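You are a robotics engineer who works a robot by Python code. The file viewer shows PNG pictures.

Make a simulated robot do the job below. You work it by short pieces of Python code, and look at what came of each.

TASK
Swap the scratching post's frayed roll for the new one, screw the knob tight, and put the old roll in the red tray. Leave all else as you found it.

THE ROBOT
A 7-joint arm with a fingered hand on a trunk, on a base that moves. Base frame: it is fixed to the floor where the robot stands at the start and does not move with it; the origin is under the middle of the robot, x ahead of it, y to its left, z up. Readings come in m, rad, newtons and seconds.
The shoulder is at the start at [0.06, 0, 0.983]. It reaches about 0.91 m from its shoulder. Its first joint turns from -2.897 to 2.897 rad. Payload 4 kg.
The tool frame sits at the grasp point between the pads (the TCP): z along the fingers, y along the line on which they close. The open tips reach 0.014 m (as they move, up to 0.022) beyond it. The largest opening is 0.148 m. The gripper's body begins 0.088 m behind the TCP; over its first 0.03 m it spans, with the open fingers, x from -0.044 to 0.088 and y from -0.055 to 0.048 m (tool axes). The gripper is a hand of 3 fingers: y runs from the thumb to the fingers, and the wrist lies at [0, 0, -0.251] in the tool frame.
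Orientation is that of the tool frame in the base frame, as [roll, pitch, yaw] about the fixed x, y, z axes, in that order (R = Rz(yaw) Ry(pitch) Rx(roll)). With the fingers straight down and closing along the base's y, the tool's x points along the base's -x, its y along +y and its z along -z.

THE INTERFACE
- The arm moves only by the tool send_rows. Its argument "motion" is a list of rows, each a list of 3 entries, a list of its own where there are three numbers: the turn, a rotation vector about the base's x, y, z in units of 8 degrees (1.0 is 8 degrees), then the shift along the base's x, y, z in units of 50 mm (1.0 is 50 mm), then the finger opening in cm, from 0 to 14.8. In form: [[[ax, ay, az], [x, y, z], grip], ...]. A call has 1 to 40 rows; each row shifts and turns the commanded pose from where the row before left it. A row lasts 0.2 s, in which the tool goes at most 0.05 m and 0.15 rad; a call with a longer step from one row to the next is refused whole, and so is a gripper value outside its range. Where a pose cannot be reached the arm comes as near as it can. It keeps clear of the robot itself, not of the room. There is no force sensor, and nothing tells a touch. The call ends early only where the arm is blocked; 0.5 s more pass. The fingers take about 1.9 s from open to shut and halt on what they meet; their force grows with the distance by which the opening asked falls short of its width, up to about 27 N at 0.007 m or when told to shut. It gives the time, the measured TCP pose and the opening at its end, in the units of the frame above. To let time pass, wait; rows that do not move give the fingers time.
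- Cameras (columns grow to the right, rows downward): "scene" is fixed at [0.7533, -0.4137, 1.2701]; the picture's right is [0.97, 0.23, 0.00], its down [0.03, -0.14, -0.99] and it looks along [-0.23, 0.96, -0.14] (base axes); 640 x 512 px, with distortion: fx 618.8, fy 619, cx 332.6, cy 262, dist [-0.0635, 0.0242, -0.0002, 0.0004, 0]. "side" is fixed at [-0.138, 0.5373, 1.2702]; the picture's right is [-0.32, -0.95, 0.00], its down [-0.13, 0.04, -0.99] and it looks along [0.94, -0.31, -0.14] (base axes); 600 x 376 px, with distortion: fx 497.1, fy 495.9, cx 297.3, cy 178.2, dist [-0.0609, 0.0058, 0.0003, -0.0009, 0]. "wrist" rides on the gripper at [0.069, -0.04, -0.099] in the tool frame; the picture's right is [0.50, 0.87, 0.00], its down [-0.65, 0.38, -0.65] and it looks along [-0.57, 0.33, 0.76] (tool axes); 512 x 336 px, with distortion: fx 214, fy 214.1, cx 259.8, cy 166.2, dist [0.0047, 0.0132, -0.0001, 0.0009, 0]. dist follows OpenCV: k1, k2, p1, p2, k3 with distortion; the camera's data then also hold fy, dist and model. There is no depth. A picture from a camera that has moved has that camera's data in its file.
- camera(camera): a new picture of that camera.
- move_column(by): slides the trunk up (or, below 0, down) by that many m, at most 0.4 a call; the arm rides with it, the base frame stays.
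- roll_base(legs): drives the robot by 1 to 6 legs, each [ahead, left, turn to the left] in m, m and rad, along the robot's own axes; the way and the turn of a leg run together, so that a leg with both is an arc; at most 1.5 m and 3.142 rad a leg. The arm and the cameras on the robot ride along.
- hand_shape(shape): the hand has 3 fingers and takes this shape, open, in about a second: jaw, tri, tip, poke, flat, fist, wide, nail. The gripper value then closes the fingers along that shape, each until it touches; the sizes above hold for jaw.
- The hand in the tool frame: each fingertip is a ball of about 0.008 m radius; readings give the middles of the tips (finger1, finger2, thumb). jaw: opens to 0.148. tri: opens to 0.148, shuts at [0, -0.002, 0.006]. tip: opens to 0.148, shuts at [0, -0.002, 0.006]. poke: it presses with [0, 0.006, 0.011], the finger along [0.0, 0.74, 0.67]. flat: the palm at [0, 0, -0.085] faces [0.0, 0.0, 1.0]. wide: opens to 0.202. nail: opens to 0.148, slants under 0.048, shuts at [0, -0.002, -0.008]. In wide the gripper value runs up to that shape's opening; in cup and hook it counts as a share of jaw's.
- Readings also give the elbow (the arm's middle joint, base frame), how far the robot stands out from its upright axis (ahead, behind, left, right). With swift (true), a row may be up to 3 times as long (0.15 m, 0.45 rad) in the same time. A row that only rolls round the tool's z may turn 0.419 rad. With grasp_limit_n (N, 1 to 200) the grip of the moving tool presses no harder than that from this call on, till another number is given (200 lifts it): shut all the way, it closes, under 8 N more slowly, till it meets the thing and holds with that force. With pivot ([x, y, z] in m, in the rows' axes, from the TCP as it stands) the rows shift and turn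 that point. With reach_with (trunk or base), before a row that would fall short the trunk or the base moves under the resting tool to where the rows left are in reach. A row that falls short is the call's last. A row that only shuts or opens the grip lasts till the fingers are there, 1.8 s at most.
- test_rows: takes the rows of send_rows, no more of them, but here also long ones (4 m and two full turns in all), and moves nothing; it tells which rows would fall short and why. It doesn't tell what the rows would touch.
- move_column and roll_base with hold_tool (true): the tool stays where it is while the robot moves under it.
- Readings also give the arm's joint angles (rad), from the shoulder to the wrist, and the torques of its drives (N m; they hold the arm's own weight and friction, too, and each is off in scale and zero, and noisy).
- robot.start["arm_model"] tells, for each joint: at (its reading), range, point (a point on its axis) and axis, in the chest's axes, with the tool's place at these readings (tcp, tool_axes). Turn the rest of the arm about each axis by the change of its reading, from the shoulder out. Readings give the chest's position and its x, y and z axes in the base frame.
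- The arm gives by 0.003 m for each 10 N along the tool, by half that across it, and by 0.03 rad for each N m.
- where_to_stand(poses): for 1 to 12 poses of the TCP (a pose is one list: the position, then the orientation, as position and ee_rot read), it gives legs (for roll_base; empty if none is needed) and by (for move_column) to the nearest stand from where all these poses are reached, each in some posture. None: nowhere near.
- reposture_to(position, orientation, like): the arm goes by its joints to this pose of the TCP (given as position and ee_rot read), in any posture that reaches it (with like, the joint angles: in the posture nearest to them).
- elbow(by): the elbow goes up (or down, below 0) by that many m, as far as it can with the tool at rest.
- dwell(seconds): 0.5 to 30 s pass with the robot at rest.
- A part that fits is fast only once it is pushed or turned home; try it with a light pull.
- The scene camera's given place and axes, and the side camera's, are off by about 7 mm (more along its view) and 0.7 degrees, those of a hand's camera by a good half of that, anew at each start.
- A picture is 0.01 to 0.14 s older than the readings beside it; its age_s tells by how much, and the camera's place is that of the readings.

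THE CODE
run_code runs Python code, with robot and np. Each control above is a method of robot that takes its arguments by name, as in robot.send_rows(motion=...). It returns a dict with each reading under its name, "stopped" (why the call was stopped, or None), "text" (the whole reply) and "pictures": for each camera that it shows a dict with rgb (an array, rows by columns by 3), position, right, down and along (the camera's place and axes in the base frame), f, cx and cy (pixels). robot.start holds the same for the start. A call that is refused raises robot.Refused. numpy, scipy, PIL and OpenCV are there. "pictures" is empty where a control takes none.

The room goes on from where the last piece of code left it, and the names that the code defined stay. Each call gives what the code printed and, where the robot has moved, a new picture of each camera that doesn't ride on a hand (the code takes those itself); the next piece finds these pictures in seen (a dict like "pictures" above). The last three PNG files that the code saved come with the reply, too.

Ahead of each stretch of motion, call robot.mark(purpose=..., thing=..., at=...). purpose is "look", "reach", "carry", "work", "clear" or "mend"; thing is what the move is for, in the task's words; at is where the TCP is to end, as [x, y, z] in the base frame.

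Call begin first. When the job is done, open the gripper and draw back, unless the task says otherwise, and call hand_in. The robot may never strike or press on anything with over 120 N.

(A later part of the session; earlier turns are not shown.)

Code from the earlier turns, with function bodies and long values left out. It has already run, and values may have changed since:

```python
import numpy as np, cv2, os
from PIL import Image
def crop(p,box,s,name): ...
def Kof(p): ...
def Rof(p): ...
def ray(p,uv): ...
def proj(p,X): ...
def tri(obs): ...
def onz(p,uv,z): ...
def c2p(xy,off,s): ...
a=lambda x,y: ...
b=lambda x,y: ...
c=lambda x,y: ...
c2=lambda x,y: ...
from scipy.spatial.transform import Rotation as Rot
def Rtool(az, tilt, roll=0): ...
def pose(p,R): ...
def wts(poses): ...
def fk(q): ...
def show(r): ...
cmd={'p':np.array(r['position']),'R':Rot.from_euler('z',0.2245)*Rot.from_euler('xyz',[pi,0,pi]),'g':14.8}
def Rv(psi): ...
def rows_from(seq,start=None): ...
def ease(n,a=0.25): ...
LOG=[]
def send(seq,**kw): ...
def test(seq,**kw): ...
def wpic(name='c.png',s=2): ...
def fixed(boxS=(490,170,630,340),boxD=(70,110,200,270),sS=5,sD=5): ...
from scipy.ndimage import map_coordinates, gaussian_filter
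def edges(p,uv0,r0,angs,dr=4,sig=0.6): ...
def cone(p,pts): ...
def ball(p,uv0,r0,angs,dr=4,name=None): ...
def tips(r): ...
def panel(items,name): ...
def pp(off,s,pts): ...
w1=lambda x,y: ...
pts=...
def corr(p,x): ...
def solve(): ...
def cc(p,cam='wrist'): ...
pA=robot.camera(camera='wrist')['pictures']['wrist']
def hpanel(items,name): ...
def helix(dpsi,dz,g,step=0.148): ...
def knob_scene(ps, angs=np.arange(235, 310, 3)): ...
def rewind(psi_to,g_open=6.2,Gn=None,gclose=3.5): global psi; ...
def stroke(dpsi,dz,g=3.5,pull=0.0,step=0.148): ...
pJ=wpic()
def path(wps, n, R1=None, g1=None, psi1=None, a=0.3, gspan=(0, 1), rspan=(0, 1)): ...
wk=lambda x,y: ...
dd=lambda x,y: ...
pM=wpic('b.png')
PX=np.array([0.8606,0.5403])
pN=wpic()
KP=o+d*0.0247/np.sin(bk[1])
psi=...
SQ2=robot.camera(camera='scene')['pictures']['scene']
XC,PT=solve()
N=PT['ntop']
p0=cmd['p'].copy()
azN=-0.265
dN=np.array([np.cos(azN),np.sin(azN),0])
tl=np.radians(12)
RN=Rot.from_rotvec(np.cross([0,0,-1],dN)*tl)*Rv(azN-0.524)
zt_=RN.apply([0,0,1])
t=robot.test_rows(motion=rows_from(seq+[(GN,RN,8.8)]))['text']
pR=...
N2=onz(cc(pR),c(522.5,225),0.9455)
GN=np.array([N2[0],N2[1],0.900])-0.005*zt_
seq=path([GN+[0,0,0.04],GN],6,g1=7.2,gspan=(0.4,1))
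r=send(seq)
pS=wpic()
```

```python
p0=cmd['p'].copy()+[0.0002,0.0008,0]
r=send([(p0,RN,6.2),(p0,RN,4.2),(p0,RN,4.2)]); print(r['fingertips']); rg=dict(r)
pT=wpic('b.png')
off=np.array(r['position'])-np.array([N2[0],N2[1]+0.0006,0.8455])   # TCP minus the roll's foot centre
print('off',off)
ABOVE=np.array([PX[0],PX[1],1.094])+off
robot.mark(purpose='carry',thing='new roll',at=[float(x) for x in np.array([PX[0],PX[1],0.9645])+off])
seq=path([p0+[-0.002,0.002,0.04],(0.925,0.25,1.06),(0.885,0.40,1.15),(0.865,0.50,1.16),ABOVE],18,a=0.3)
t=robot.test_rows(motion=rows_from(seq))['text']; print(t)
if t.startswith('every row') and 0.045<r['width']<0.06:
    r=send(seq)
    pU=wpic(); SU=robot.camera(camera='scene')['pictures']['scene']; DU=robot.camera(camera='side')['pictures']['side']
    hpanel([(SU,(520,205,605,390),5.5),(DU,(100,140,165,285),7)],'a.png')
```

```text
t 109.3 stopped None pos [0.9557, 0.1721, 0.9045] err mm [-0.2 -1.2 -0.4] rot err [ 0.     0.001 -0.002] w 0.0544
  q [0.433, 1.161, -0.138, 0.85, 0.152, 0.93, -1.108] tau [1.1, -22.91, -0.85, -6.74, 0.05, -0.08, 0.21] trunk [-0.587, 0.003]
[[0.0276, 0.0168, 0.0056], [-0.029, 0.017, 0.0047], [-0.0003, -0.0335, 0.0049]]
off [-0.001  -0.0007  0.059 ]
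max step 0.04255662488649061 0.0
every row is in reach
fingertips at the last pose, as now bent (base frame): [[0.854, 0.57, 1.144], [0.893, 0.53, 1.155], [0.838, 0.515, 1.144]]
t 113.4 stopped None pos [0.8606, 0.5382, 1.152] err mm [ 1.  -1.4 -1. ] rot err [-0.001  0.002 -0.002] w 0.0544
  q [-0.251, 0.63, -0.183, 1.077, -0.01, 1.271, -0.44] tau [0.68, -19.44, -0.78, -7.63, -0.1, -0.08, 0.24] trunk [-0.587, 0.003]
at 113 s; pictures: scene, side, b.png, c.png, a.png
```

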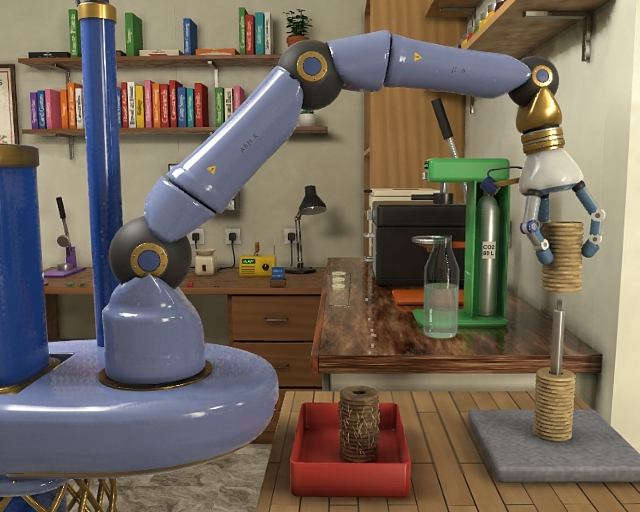

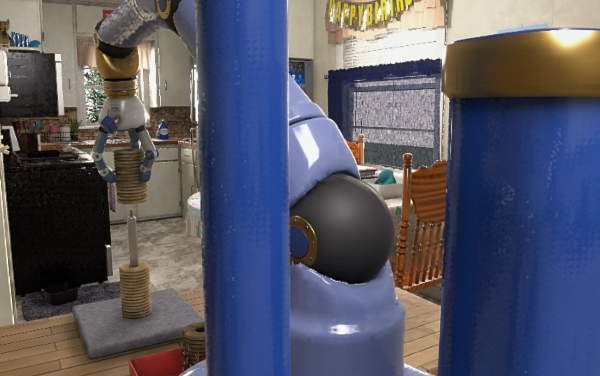

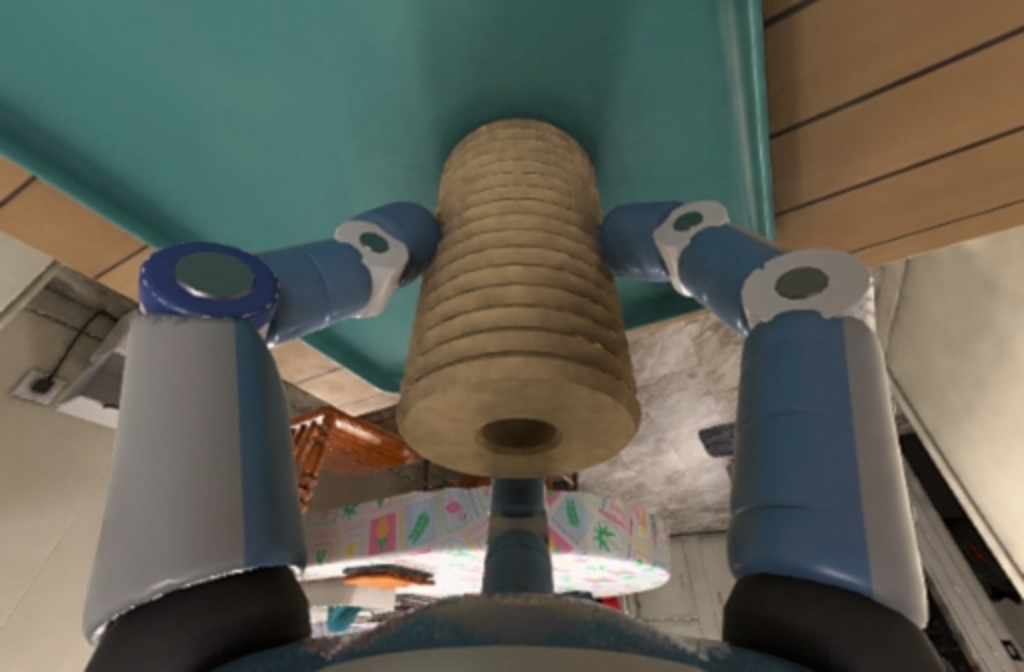

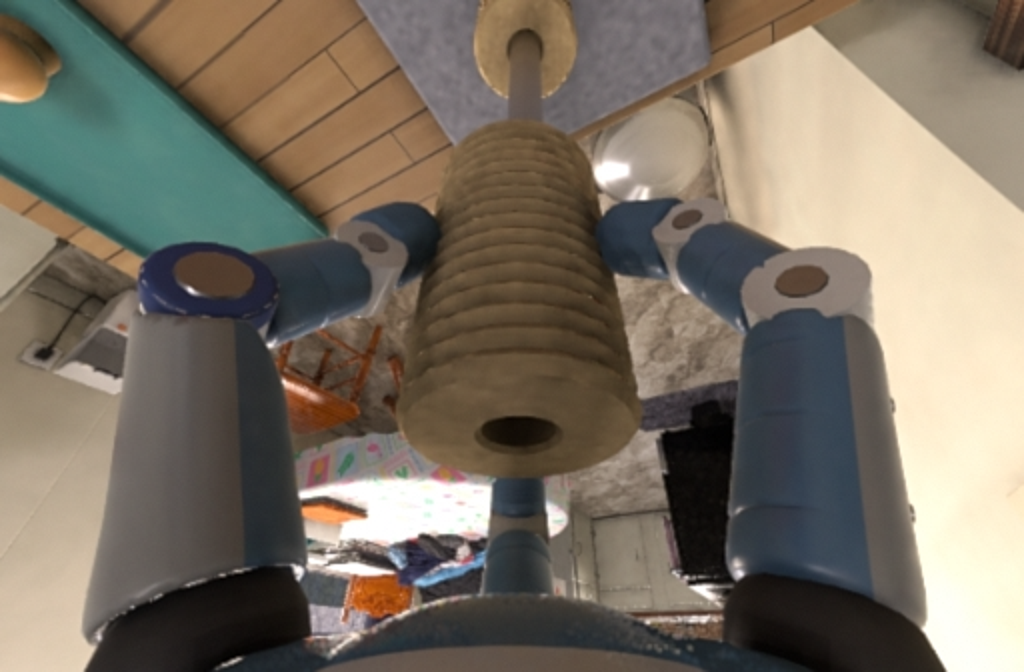

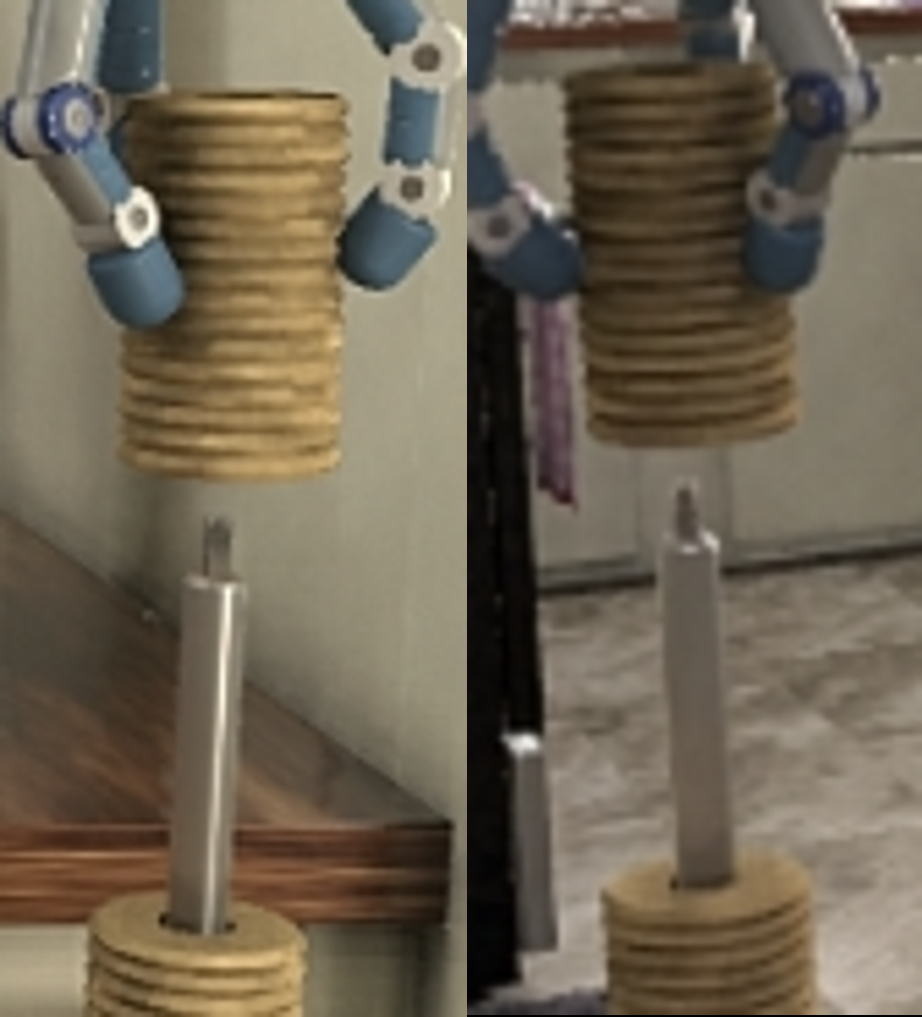

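```python
def sil(p,rows,xl,xr,w=3):
    im=gaussian_filter(p['rgb'].astype(float),(1.0,0.5,0)); out=[]
    for y in rows:
        e=[]
        for x0 in (xl(y),xr(y)):
            xs=np.arange(x0-w,x0+w,0.1); v=np.stack([map_coordinates(im[...,k],[np.full_like(xs,y),xs],order=3) for k in range(3)],-1)
            ch=(v[:,0]-v[:,2])/(v.sum(1)+1)
            g=np.abs(np.gradient(ch)); e.append(xs[g.argmax()])
        out.append((y,e[0],e[1]))
    return np.array(out)
def dbg(p,box,s,P3,cam):
    im=np.array(Image.fromarray(p['rgb']).crop(box).resize((int((box[2]-box[0])*s),int((box[3]-box[1])*s)),Image.BICUBIC))
    q=cc(p,cam)
    for (c0,c1,rad,col) in P3:
        v=np.array(c0)-q['position']; side=np.cross(v,[0,0,1]); side/=np.linalg.norm(side)
        for sg in (-1,1):
            uv=proj(q,[np.array(c0)+(np.array(c1)-c0)*t+sg*rad*side for t in np.linspace(0,1,14)])
            for u in uv: cv2.circle(im,(int(round((u[0]+.5-box[0])*s-.5)),int(round((u[1]+.5-box[1])*s-.5))),1,col,-1)
    return im
bot=tri([(cc(SU,'scene'),c2p((230,455),(520,205),5.5)),(cc(DU,'side'),c2p((694.5-467,425),(100,140),7))])
top=tri([(cc(SU,'scene'),c2p((236,108),(520,205),5.5)),(cc(DU,'side'),c2p((672-467,85),(100,140),7))])
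r0=tri([(cc(SU,'scene'),c2p((198,922),(520,205),5.5)),(cc(DU,'side'),c2p((706-467,877),(100,140),7))])
r1=tri([(cc(SU,'scene'),c2p((214,583),(520,205),5.5)),(cc(DU,'side'),c2p((691-467,540),(100,140),7))])
print(bot,top,r0,r1,sep='\n')
P3=[(bot[0],top[0],0.028,(0,255,0)),(r0[0],r1[0],0.008,(255,0,0))]
i1=dbg(SU,(530,212,595,325),9,P3,'scene'); i2=dbg(DU,(105,143,155,228),12,P3,'side')
h=min(i1.shape[0],i2.shape[0]); Image.fromarray(np.hstack([i1[:h],i2[:h]])).save('a.png')
```

```text
(array([0.8623, 0.5372, 1.0964]), [0.0014, 0.0014])
(array([0.8596, 0.5384, 1.1907]), [0.0008, 0.0008])
(array([0.8614, 0.5406, 0.9657]), [0.0002, 0.0002])
(array([0.8605, 0.5394, 1.0625]), [0.0005, 0.0005])
at 113 s; pictures: a.png
```

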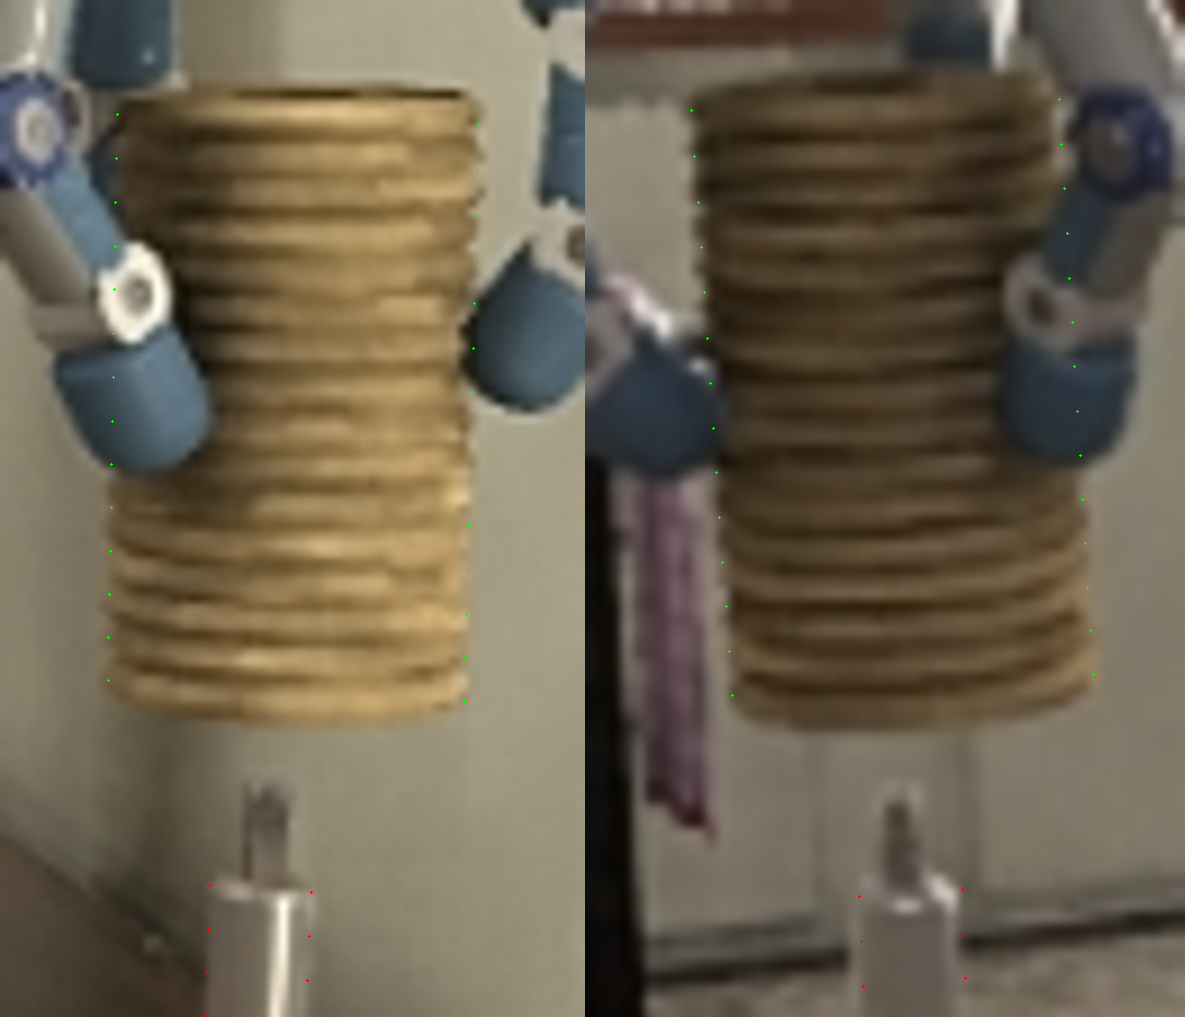

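```python
RN2=Rot.from_rotvec([0.015,0.018,0])*RN
p0=cmd['p'].copy(); sh=np.array([-0.0004,0.0018,0])
r=send([(p0+sh+[0,0,-0.003],RN2,4.2),(p0+sh+[0,0,-0.011],RN2,4.2),(p0+sh+[0,0,-0.019],RN2,4.2),(p0+sh+[0,0,-0.023],RN2,4.2)])
SV=robot.camera(camera='scene')['pictures']['scene']; DV=robot.camera(camera='side')['pictures']['side']; pV=wpic()
hpanel([(SV,(530,225,595,338),9),(DV,(105,153,155,238),12)],'a.png')
```

```text
t 114.6 stopped None pos [0.8592, 0.5405, 1.1306] err mm [-0.  -0.9  0.6] rot err [-0.    -0.003 -0.004] w 0.0544
  q [-0.244, 0.637, -0.175, 1.129, 0.003, 1.218, -0.442] tau [1.22, -19.41, -1.08, -7.38, -0.09, -0.16, 0.2] trunk [-0.587, 0.003]
at 115 s; pictures: scene, side, c.png, a.png
```

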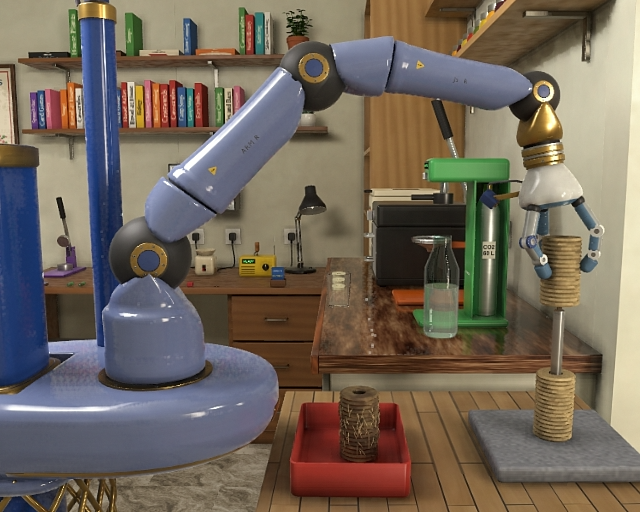

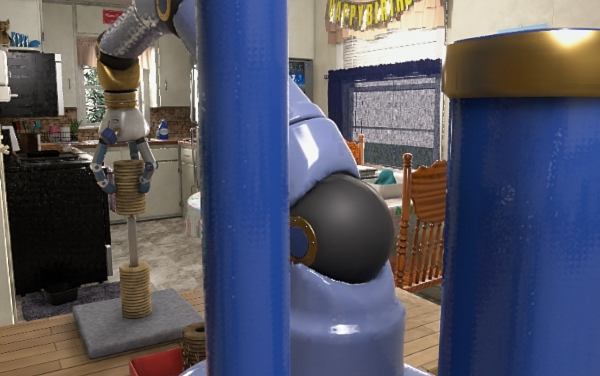

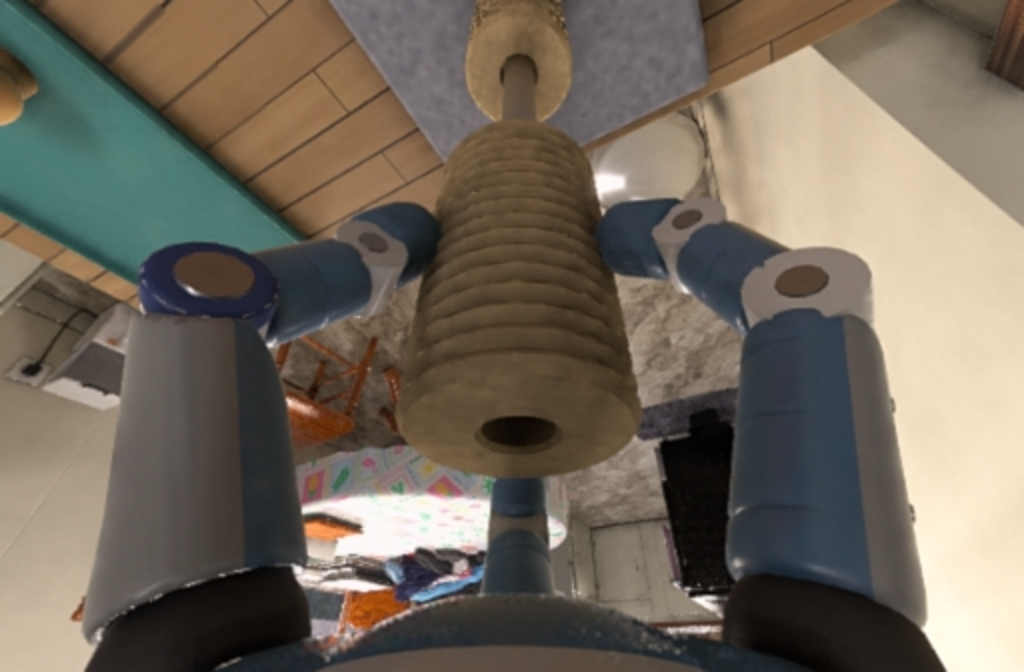

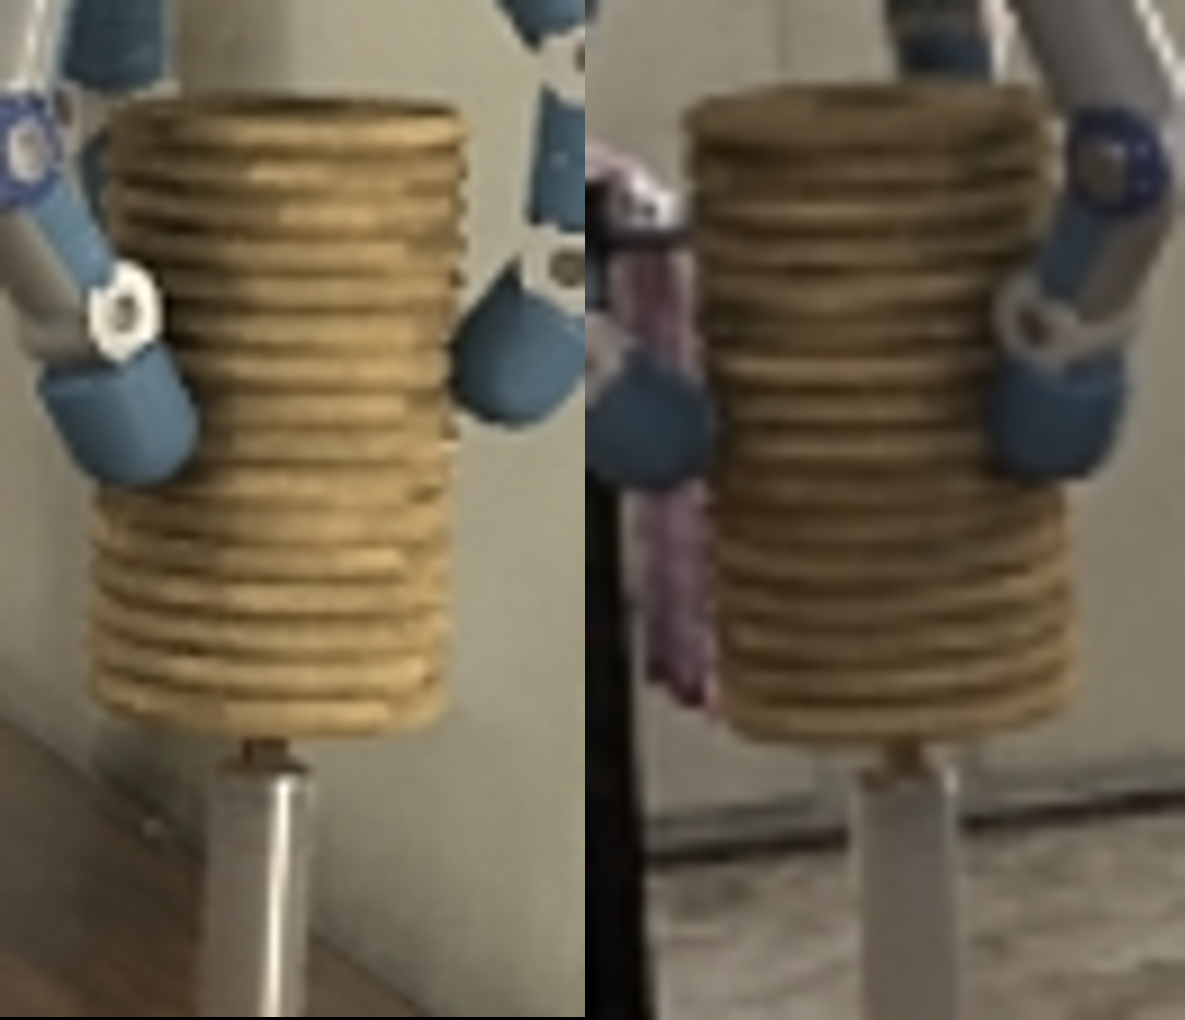

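```python
p0=cmd['p'].copy()
r=send([(p0+[0,0,-d],RN2,4.2) for d in (0.004,0.009,0.015,0.022)])
if abs(r['position'][2]-cmd['p'][2])<0.0045 and not r['stopped']:
    p1=cmd['p'].copy(); zend=1.0225
    zs=[p1[2]-0.01,p1[2]-0.024,p1[2]-0.04,p1[2]-0.056,1.04,1.032,1.027,1.024,zend]
    r=send([(np.array([p1[0],p1[1],z]),RN2,4.2) for z in zs])
SW=robot.camera(camera='scene')['pictures']['scene']; DW=robot.camera(camera='side')['pictures']['side']; pW=wpic()
hpanel([(SW,(520,285,600,400),8),(DW,(105,195,165,287),10)],'a.png')
```

```text
t 115.6 stopped None pos [0.8603, 0.5408, 1.109] err mm [ 1.1 -0.6  1. ] rot err [ 0.    -0.004 -0.004] w 0.0545
  q [-0.244, 0.648, -0.171, 1.182, 0.003, 1.155, -0.438] tau [1.62, -18.66, -1.25, -7.15, -0.2, 0.05, 0.2] trunk [-0.587, 0.003]
t 117.9 stopped None pos [0.8597, 0.5407, 1.0212] err mm [ 0.5 -0.7 -1.3] rot err [-0.002 -0.002 -0.004] w 0.0545
  q [-0.267, 0.724, -0.195, 1.323, 0.031, 0.944, -0.442] tau [0.91, -18.52, -0.81, -5.49, 0.03, 0.47, 0.25] trunk [-0.587, 0.003]
at 118 s; pictures: scene, side, c.png, a.png
```

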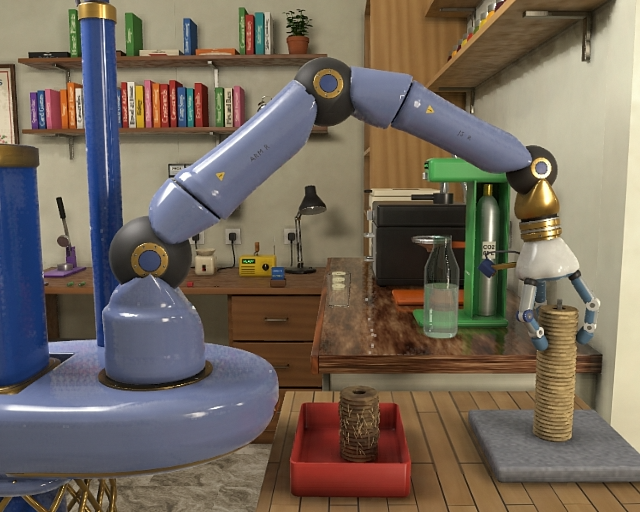

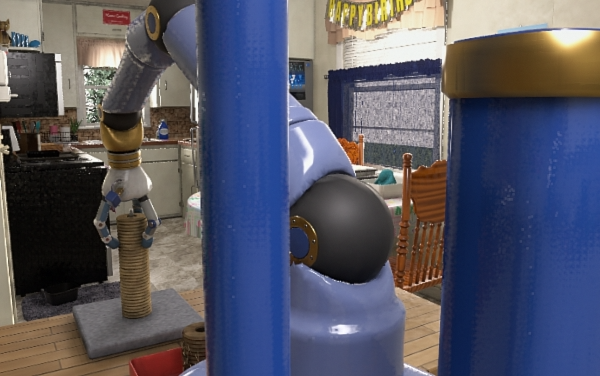

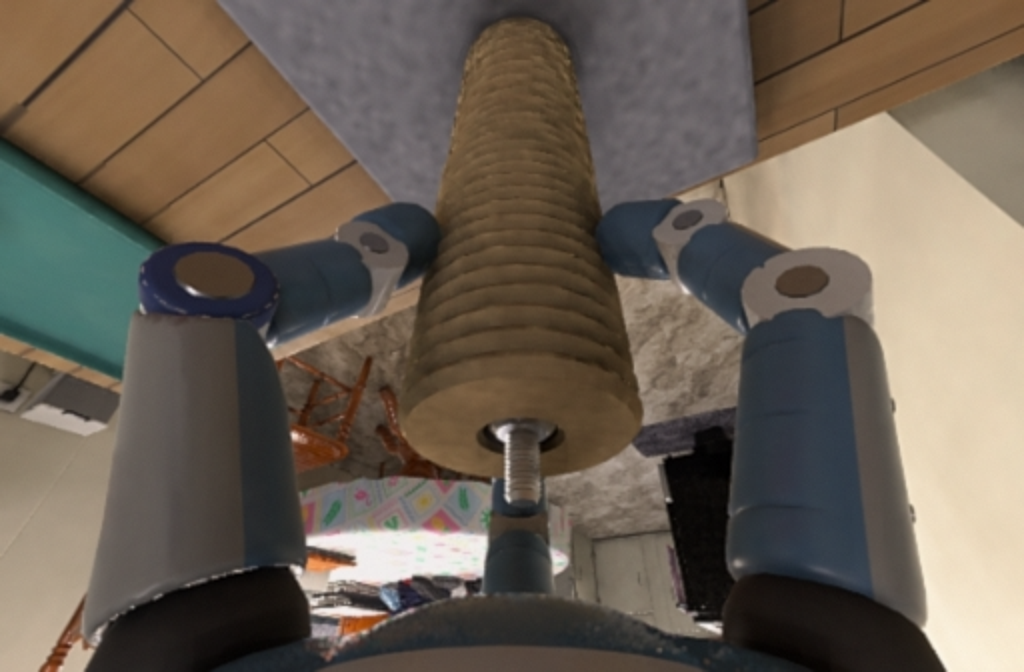

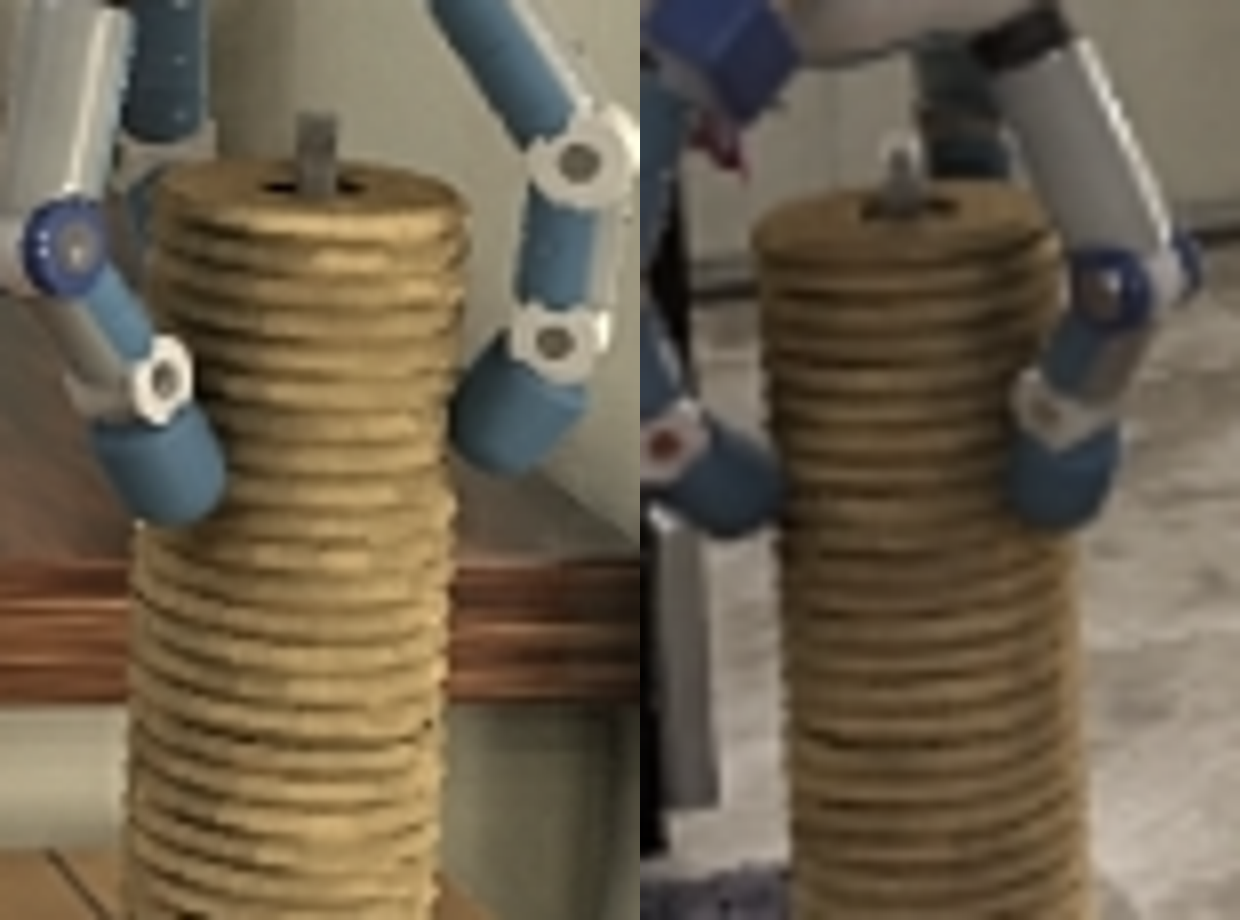

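```python
p0=cmd['p'].copy()
robot.mark(purpose='clear',thing='new roll',at=[p0[0],p0[1],1.11])
r=send([(p0+[0,0,-0.0005],RN2,6.0),(p0+[0,0,-0.0005],RN2,7.8),(p0+[0,0,0.01],RN2,8.4),(p0+[0,0,0.04],RN2,8.4),(p0+[-0.001,0,0.07],RN2,8.4),(p0+[-0.002,-0.003,0.09],RN2,8.4)])
GK=np.array([KP[0],KP[1],0.8865])
robot.mark(purpose='reach',thing='knob',at=[float(x) for x in GK])
seq=path([(0.84,0.44,1.115),(0.808,0.22,1.03),(GK[0],GK[1],0.945)],15,R1=Rv(0.1),g1=7.8,rspan=(0,0.9))
r=send(seq); psi=0.1
pX=wpic()
uv=proj(cc(pX),KP)[0]; rad=214*0.0246/np.linalg.norm(KP-pX['position'])*1.04
bk=ball(pX,uv,rad,np.arange(0,360,5),5); print(uv,bk)
o,d=ray(cc(pX),bk[0]); KP2=o+d*0.0247/np.sin(bk[1]); print('knob',KP2)
```

```text
t 120.4 stopped None pos [0.8574, 0.5387, 1.1131] err mm [0.2 0.3 0.6] rot err [ 0.    -0.004 -0.004] w 0.083
  q [-0.257, 0.637, -0.195, 1.187, 0.017, 1.162, -0.45] tau [0.69, -18.39, -1.01, -7.3, -0.13, 0.03, 0.25] trunk [-0.587, 0.003]
max step 0.04471965087747287 0.06729167905394036
t 123.7 stopped None pos [0.7997, 0.15, 0.9441] err mm [-0.8 -0.3 -0.9] rot err [-0.    -0.    -0.007] w 0.079
  q [0.565, 0.785, -0.058, 1.447, 0.052, 0.909, -2.079] tau [0.59, -20.23, -0.88, -5.97, -0.1, 0.01, 0.25] trunk [-0.587, 0.003]
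[258.59171191 105.58836296] ((np.float64(259.02845696177087), np.float64(106.8454892253194)), np.float64(0.13704278495333946), 0.10998223912188326, 62)
knob [0.80153799 0.15147419 0.88144309]
at 124 s; pictures: scene, side, c.png
```

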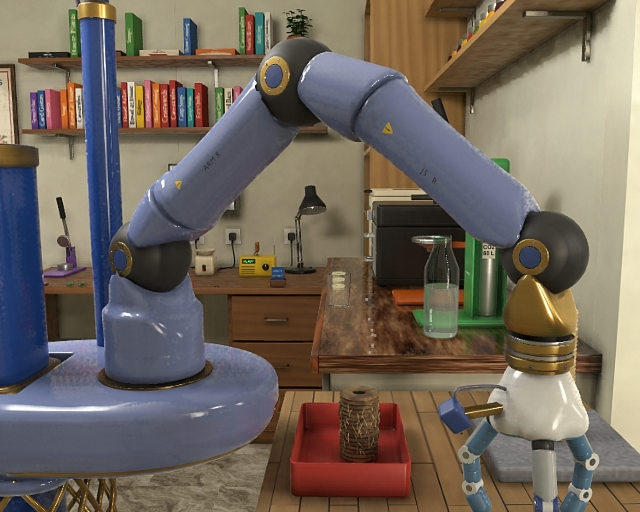

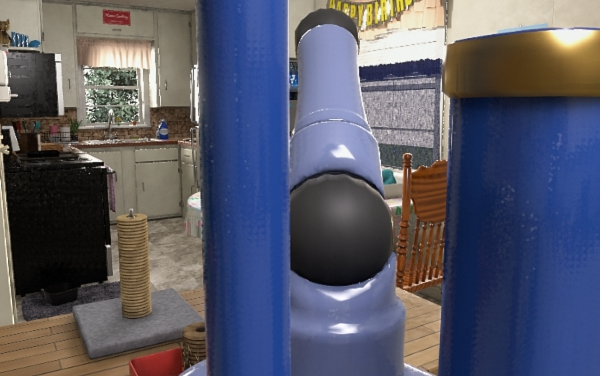

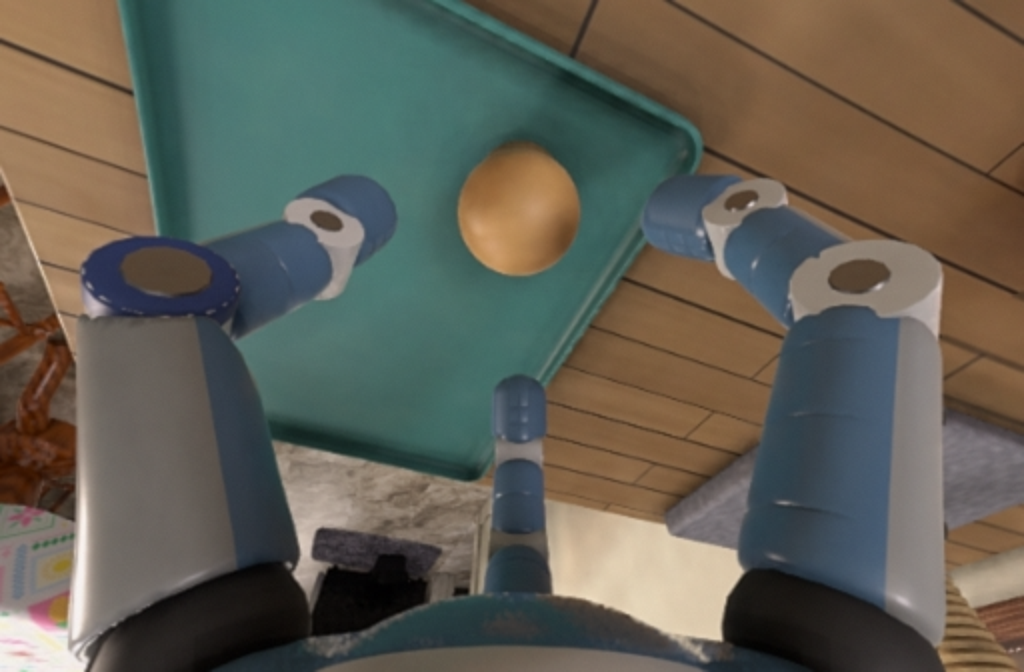

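```python
cmd['p']=cmd['p']+0.7*(np.array(r['position'])-cmd['p'])
GK=np.array([0.8013,0.1512,0.8855])
r=send(path([GK],5,g1=6.2))
pY=wpic()
def ball_in_tool(p,r,uv0=(259,144),rad=41.5):
    bk=ball(p,uv0,rad,np.arange(0,360,5),5); o,d=ray(cc(p),bk[0]); X=o+d*0.0247/np.sin(bk[1])
    Rm=Rot.from_euler('xyz',r['ee_rot']); return X.round(4),(Rm.inv().apply(X-np.array(r['position']))*1000).round(1),bk
print(ball_in_tool(pY,r)); print('first grip',ball_in_tool(pA,LOG[2])); print('when freed',ball_in_tool(pJ,[l for l in LOG if abs(l['time_s']-78.1)<0.01][0]))
```

```text
max step 0.0160624500664291 0.0
t 125.2 stopped None pos [0.8018, 0.1507, 0.886] err mm [ 0.5 -0.5  0.5] rot err [-0.    -0.    -0.007] w 0.0609
  q [0.571, 0.892, -0.045, 1.452, 0.049, 0.798, -2.073] tau [0.96, -19.65, -0.41, -5.68, -0.01, 0.04, 0.24] trunk [-0.587, 0.003]
(array([0.8018, 0.1513, 0.8804]), array([-0.1,  0.6,  5.6]), ((np.float64(258.01641283206135), np.float64(147.53696721753673)), np.float64(0.19120082134515387), 0.1901163279295798, 60))
first grip (array([0.8604, 0.5402, 1.0988]), array([ 0.8, -0.9,  4.9]), ((np.float64(258.62939808407253), np.float64(144.86399633269357)), np.float64(0.19208195818455268), 0.3868377709702631, 50))
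when freed (array([0.8593, 0.5405, 1.1386]), array([0.6, 0.9, 2. ]), ((np.float64(258.57514094010475), np.float64(146.24080332412717)), np.float64(0.19476062305863137), 0.8736638673205738, 53))
at 125 s; pictures: scene, side, c.png
```

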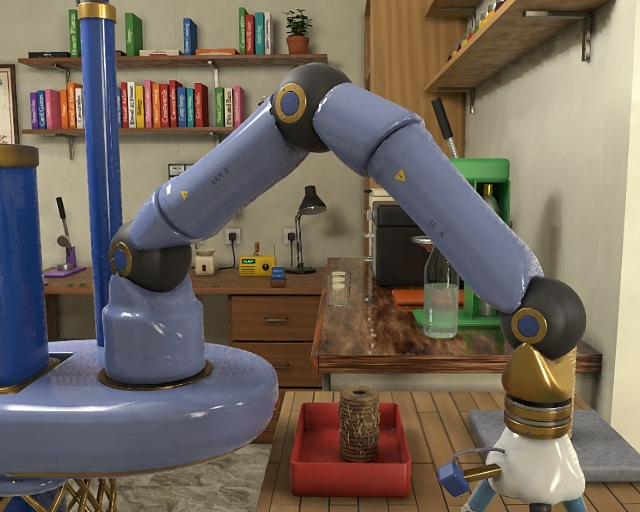

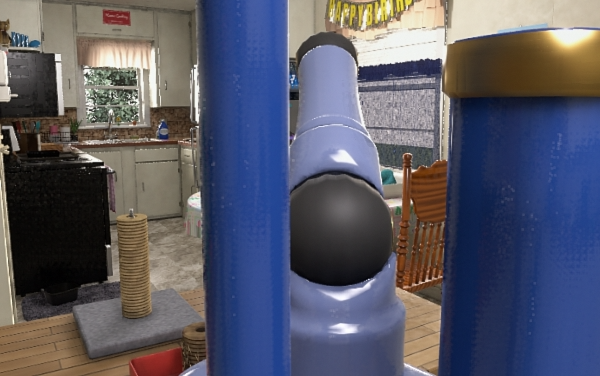

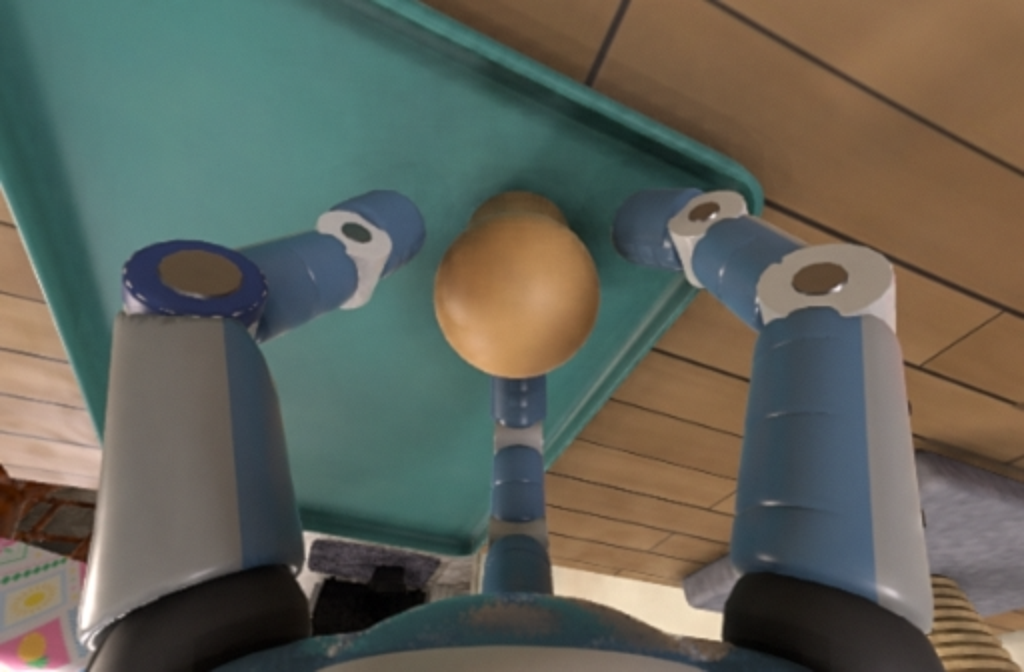

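```python
p0=cmd['p'].copy()+[0,0,-0.0012]
r=send([(p0,Rv(psi),5.4),(p0,Rv(psi),3.5),(p0,Rv(psi),3.5)]); print(r['fingertips'])
pZ=robot.camera(camera='wrist')['pictures']['wrist']; print(ball_in_tool(pZ,r))
hpanel([(pY,(190,70,330,210),4.5),(pZ,(190,70,330,210),4.5)],'b.png')
robot.mark(purpose='carry',thing='knob',at=[0.8606,0.5405,1.108])
seq=path([p0+[0.001,0.002,0.04],(0.812,0.24,1.05),(0.84,0.42,1.135),(0.857,0.52,1.14),(0.8606,0.5405,1.129)],18,psi1=1.62,rspan=(0.1,0.95))
t=robot.test_rows(motion=rows_from(seq))['text']; print(t)
if t.startswith('every row') and 0.042<r['width']<0.052:
    r=send(seq); psi=1.62
    p1_=wpic(); S4=robot.camera(camera='scene')['pictures']['scene']; D4=robot.camera(camera='side')['pictures']['side']
    print(ball_in_tool(p1_,r))
    hpanel([(S4,(530,240,595,325),10),(D4,(105,163,158,228),13)],'a.png')
```

```text
t 126.5 stopped None pos [0.8017, 0.1508, 0.8833] err mm [ 0.4 -0.4 -1. ] rot err [-0.    -0.    -0.007] w 0.0466
  q [0.571, 0.895, -0.045, 1.45, 0.049, 0.796, -2.073] tau [0.97, -20.37, -0.37, -6.07, -0.01, 0.09, 0.24] trunk [-0.587, 0.003]
[[0.0239, 0.0149, 0.0055], [-0.0236, 0.0133, 0.0041], [-0.0002, -0.0289, 0.0038]]
(array([0.8021, 0.1502, 0.8797]), array([-0.4, -0.6,  3.6]), ((np.float64(258.6711027190382), np.float64(148.0262212368267)), np.float64(0.19406401838718101), 0.448794565546817, 52))
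max step 0.0443645355572556 0.09934640522875858
every row is in reach
fingertips at the last pose, as now bent (base frame): [[0.848, 0.515, 1.124], [0.846, 0.562, 1.125], [0.89, 0.541, 1.125]]
t 130.6 stopped None pos [0.8618, 0.5411, 1.1279] err mm [ 1.2  0.6 -1.1] rot err [ 0.008 -0.    -0.001] w 0.0465
  q [0.035, 0.834, 0.33, 0.789, -0.236, 1.545, -2.766] tau [0.17, -20.82, 0.91, -6.76, -0.09, 0.0, 0.29] trunk [-0.587, 0.003]
(array([0.8625, 0.5391, 1.1268]), array([ 2. , -0.6,  1.1]), ((np.float64(257.7842520349225), np.float64(147.15549264527684)), np.float64(0.19466546022192086), 0.5894961304825682, 54))
at 131 s; pictures: scene, side, b.png, c.png, a.png
```

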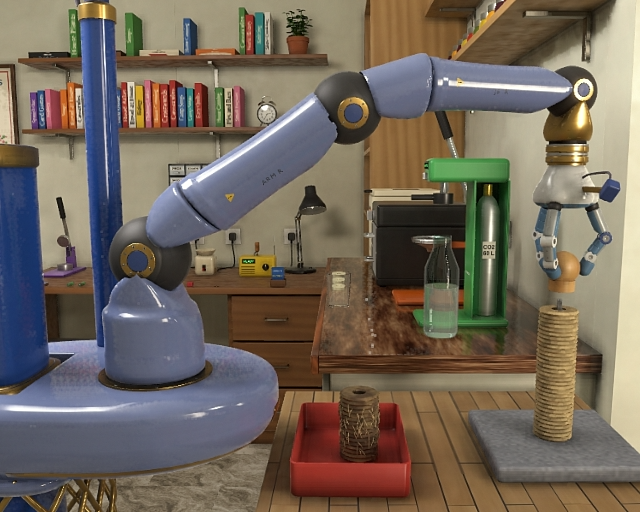

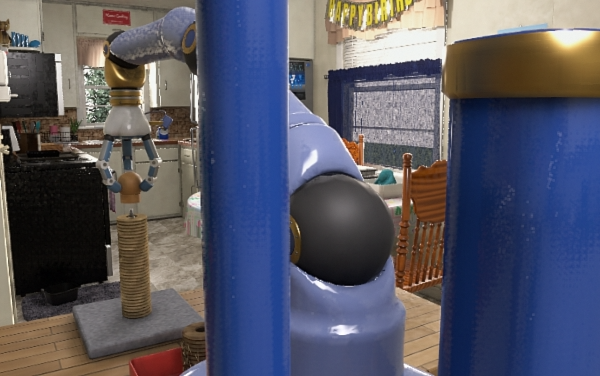

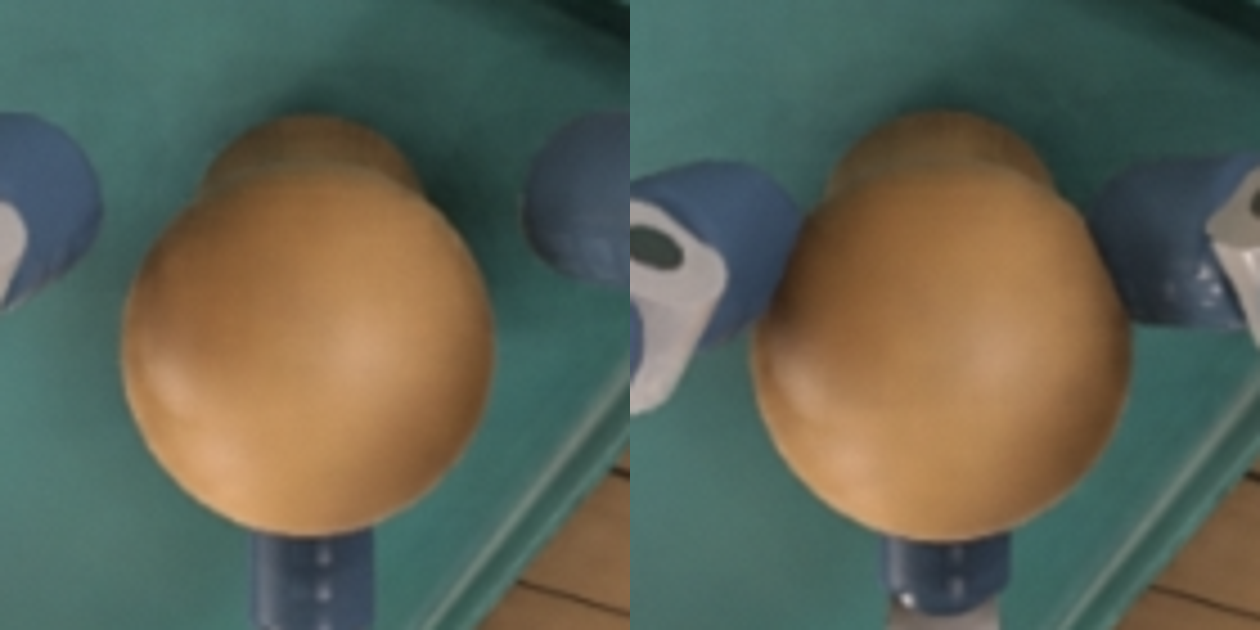

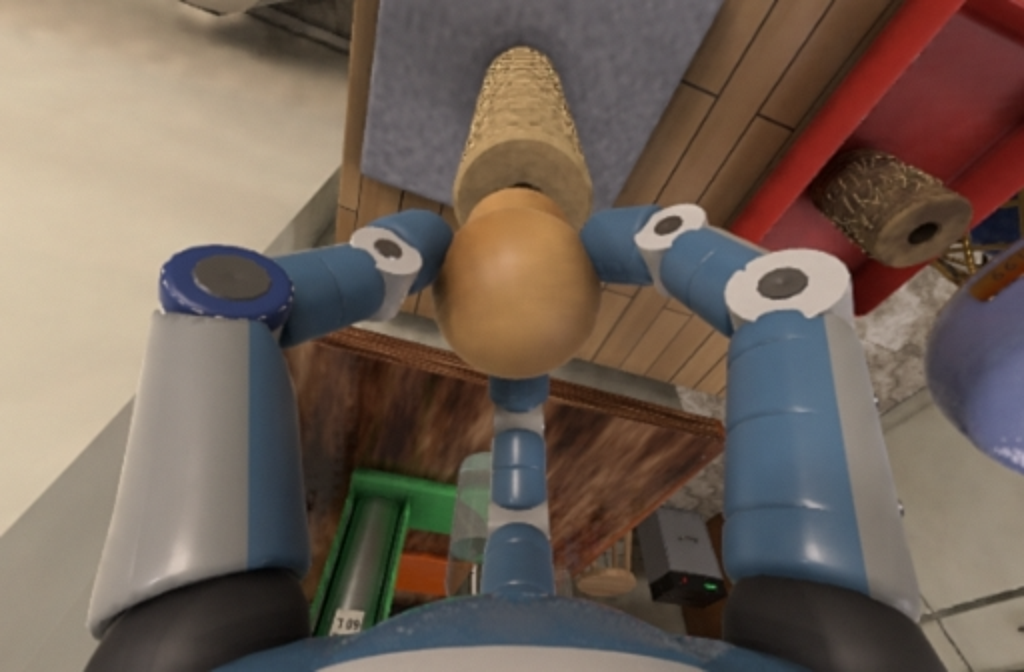

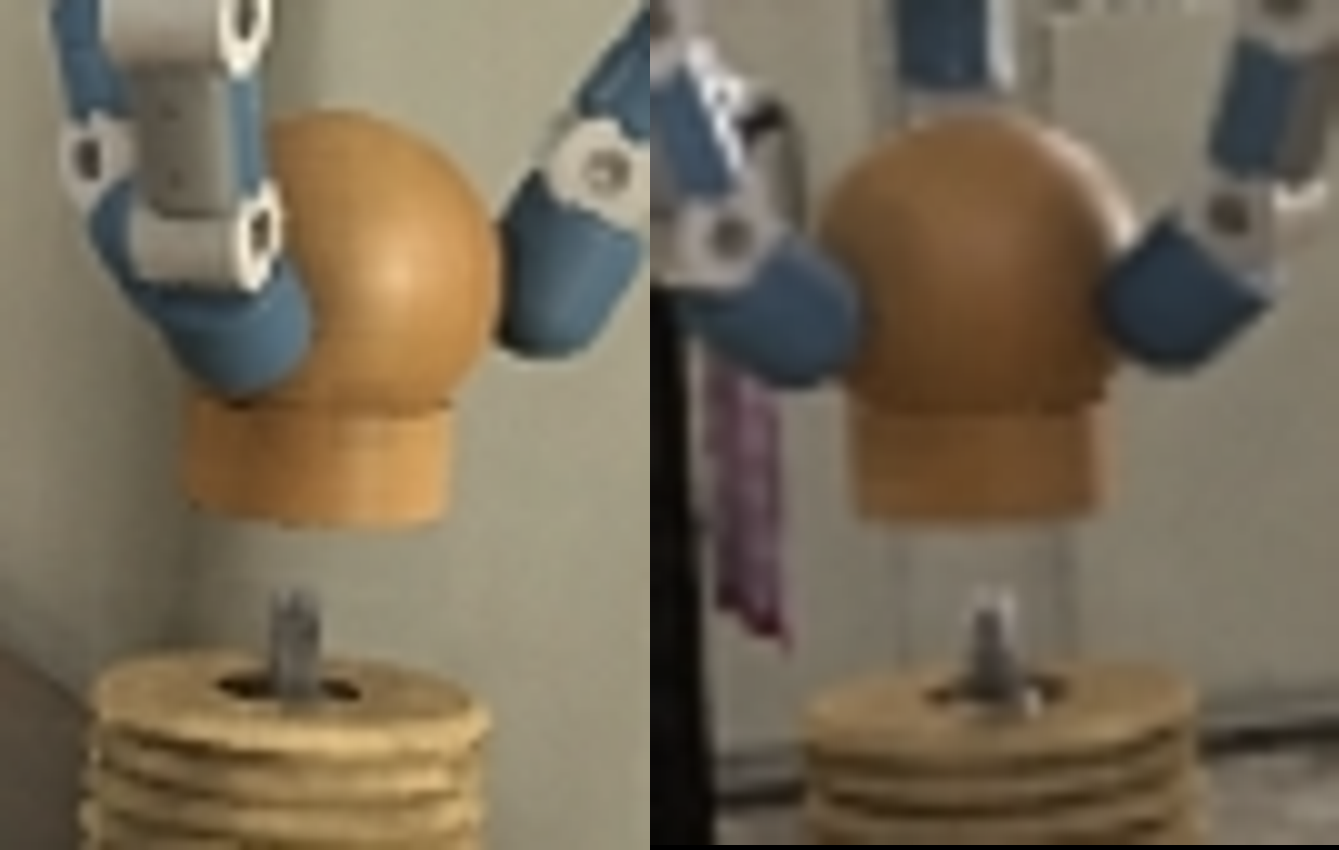

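```python
p0=cmd['p'].copy()+[-0.0018,-0.0002,0]
r=send([(p0+[0,0,-0.004],Rv(psi),3.5),(p0+[0,0,-0.008],Rv(psi),3.5)])
S5=robot.camera(camera='scene')['pictures']['scene']; D5=robot.camera(camera='side')['pictures']['side']
hpanel([(S5,(537,272,585,320),14),(D5,(112,187,150,225),17)],'a.png')
```

```text
t 131.4 stopped None pos [0.8608, 0.5409, 1.1209] err mm [ 2.   0.6 -0.1] rot err [ 0.004 -0.    -0.004] w 0.0465
  q [0.038, 0.827, 0.33, 0.826, -0.237, 1.517, -2.759] tau [0.93, -20.87, 0.97, -7.11, -0.02, 0.08, 0.22] trunk [-0.587, 0.003]
at 131 s; pictures: scene, side, a.png
```

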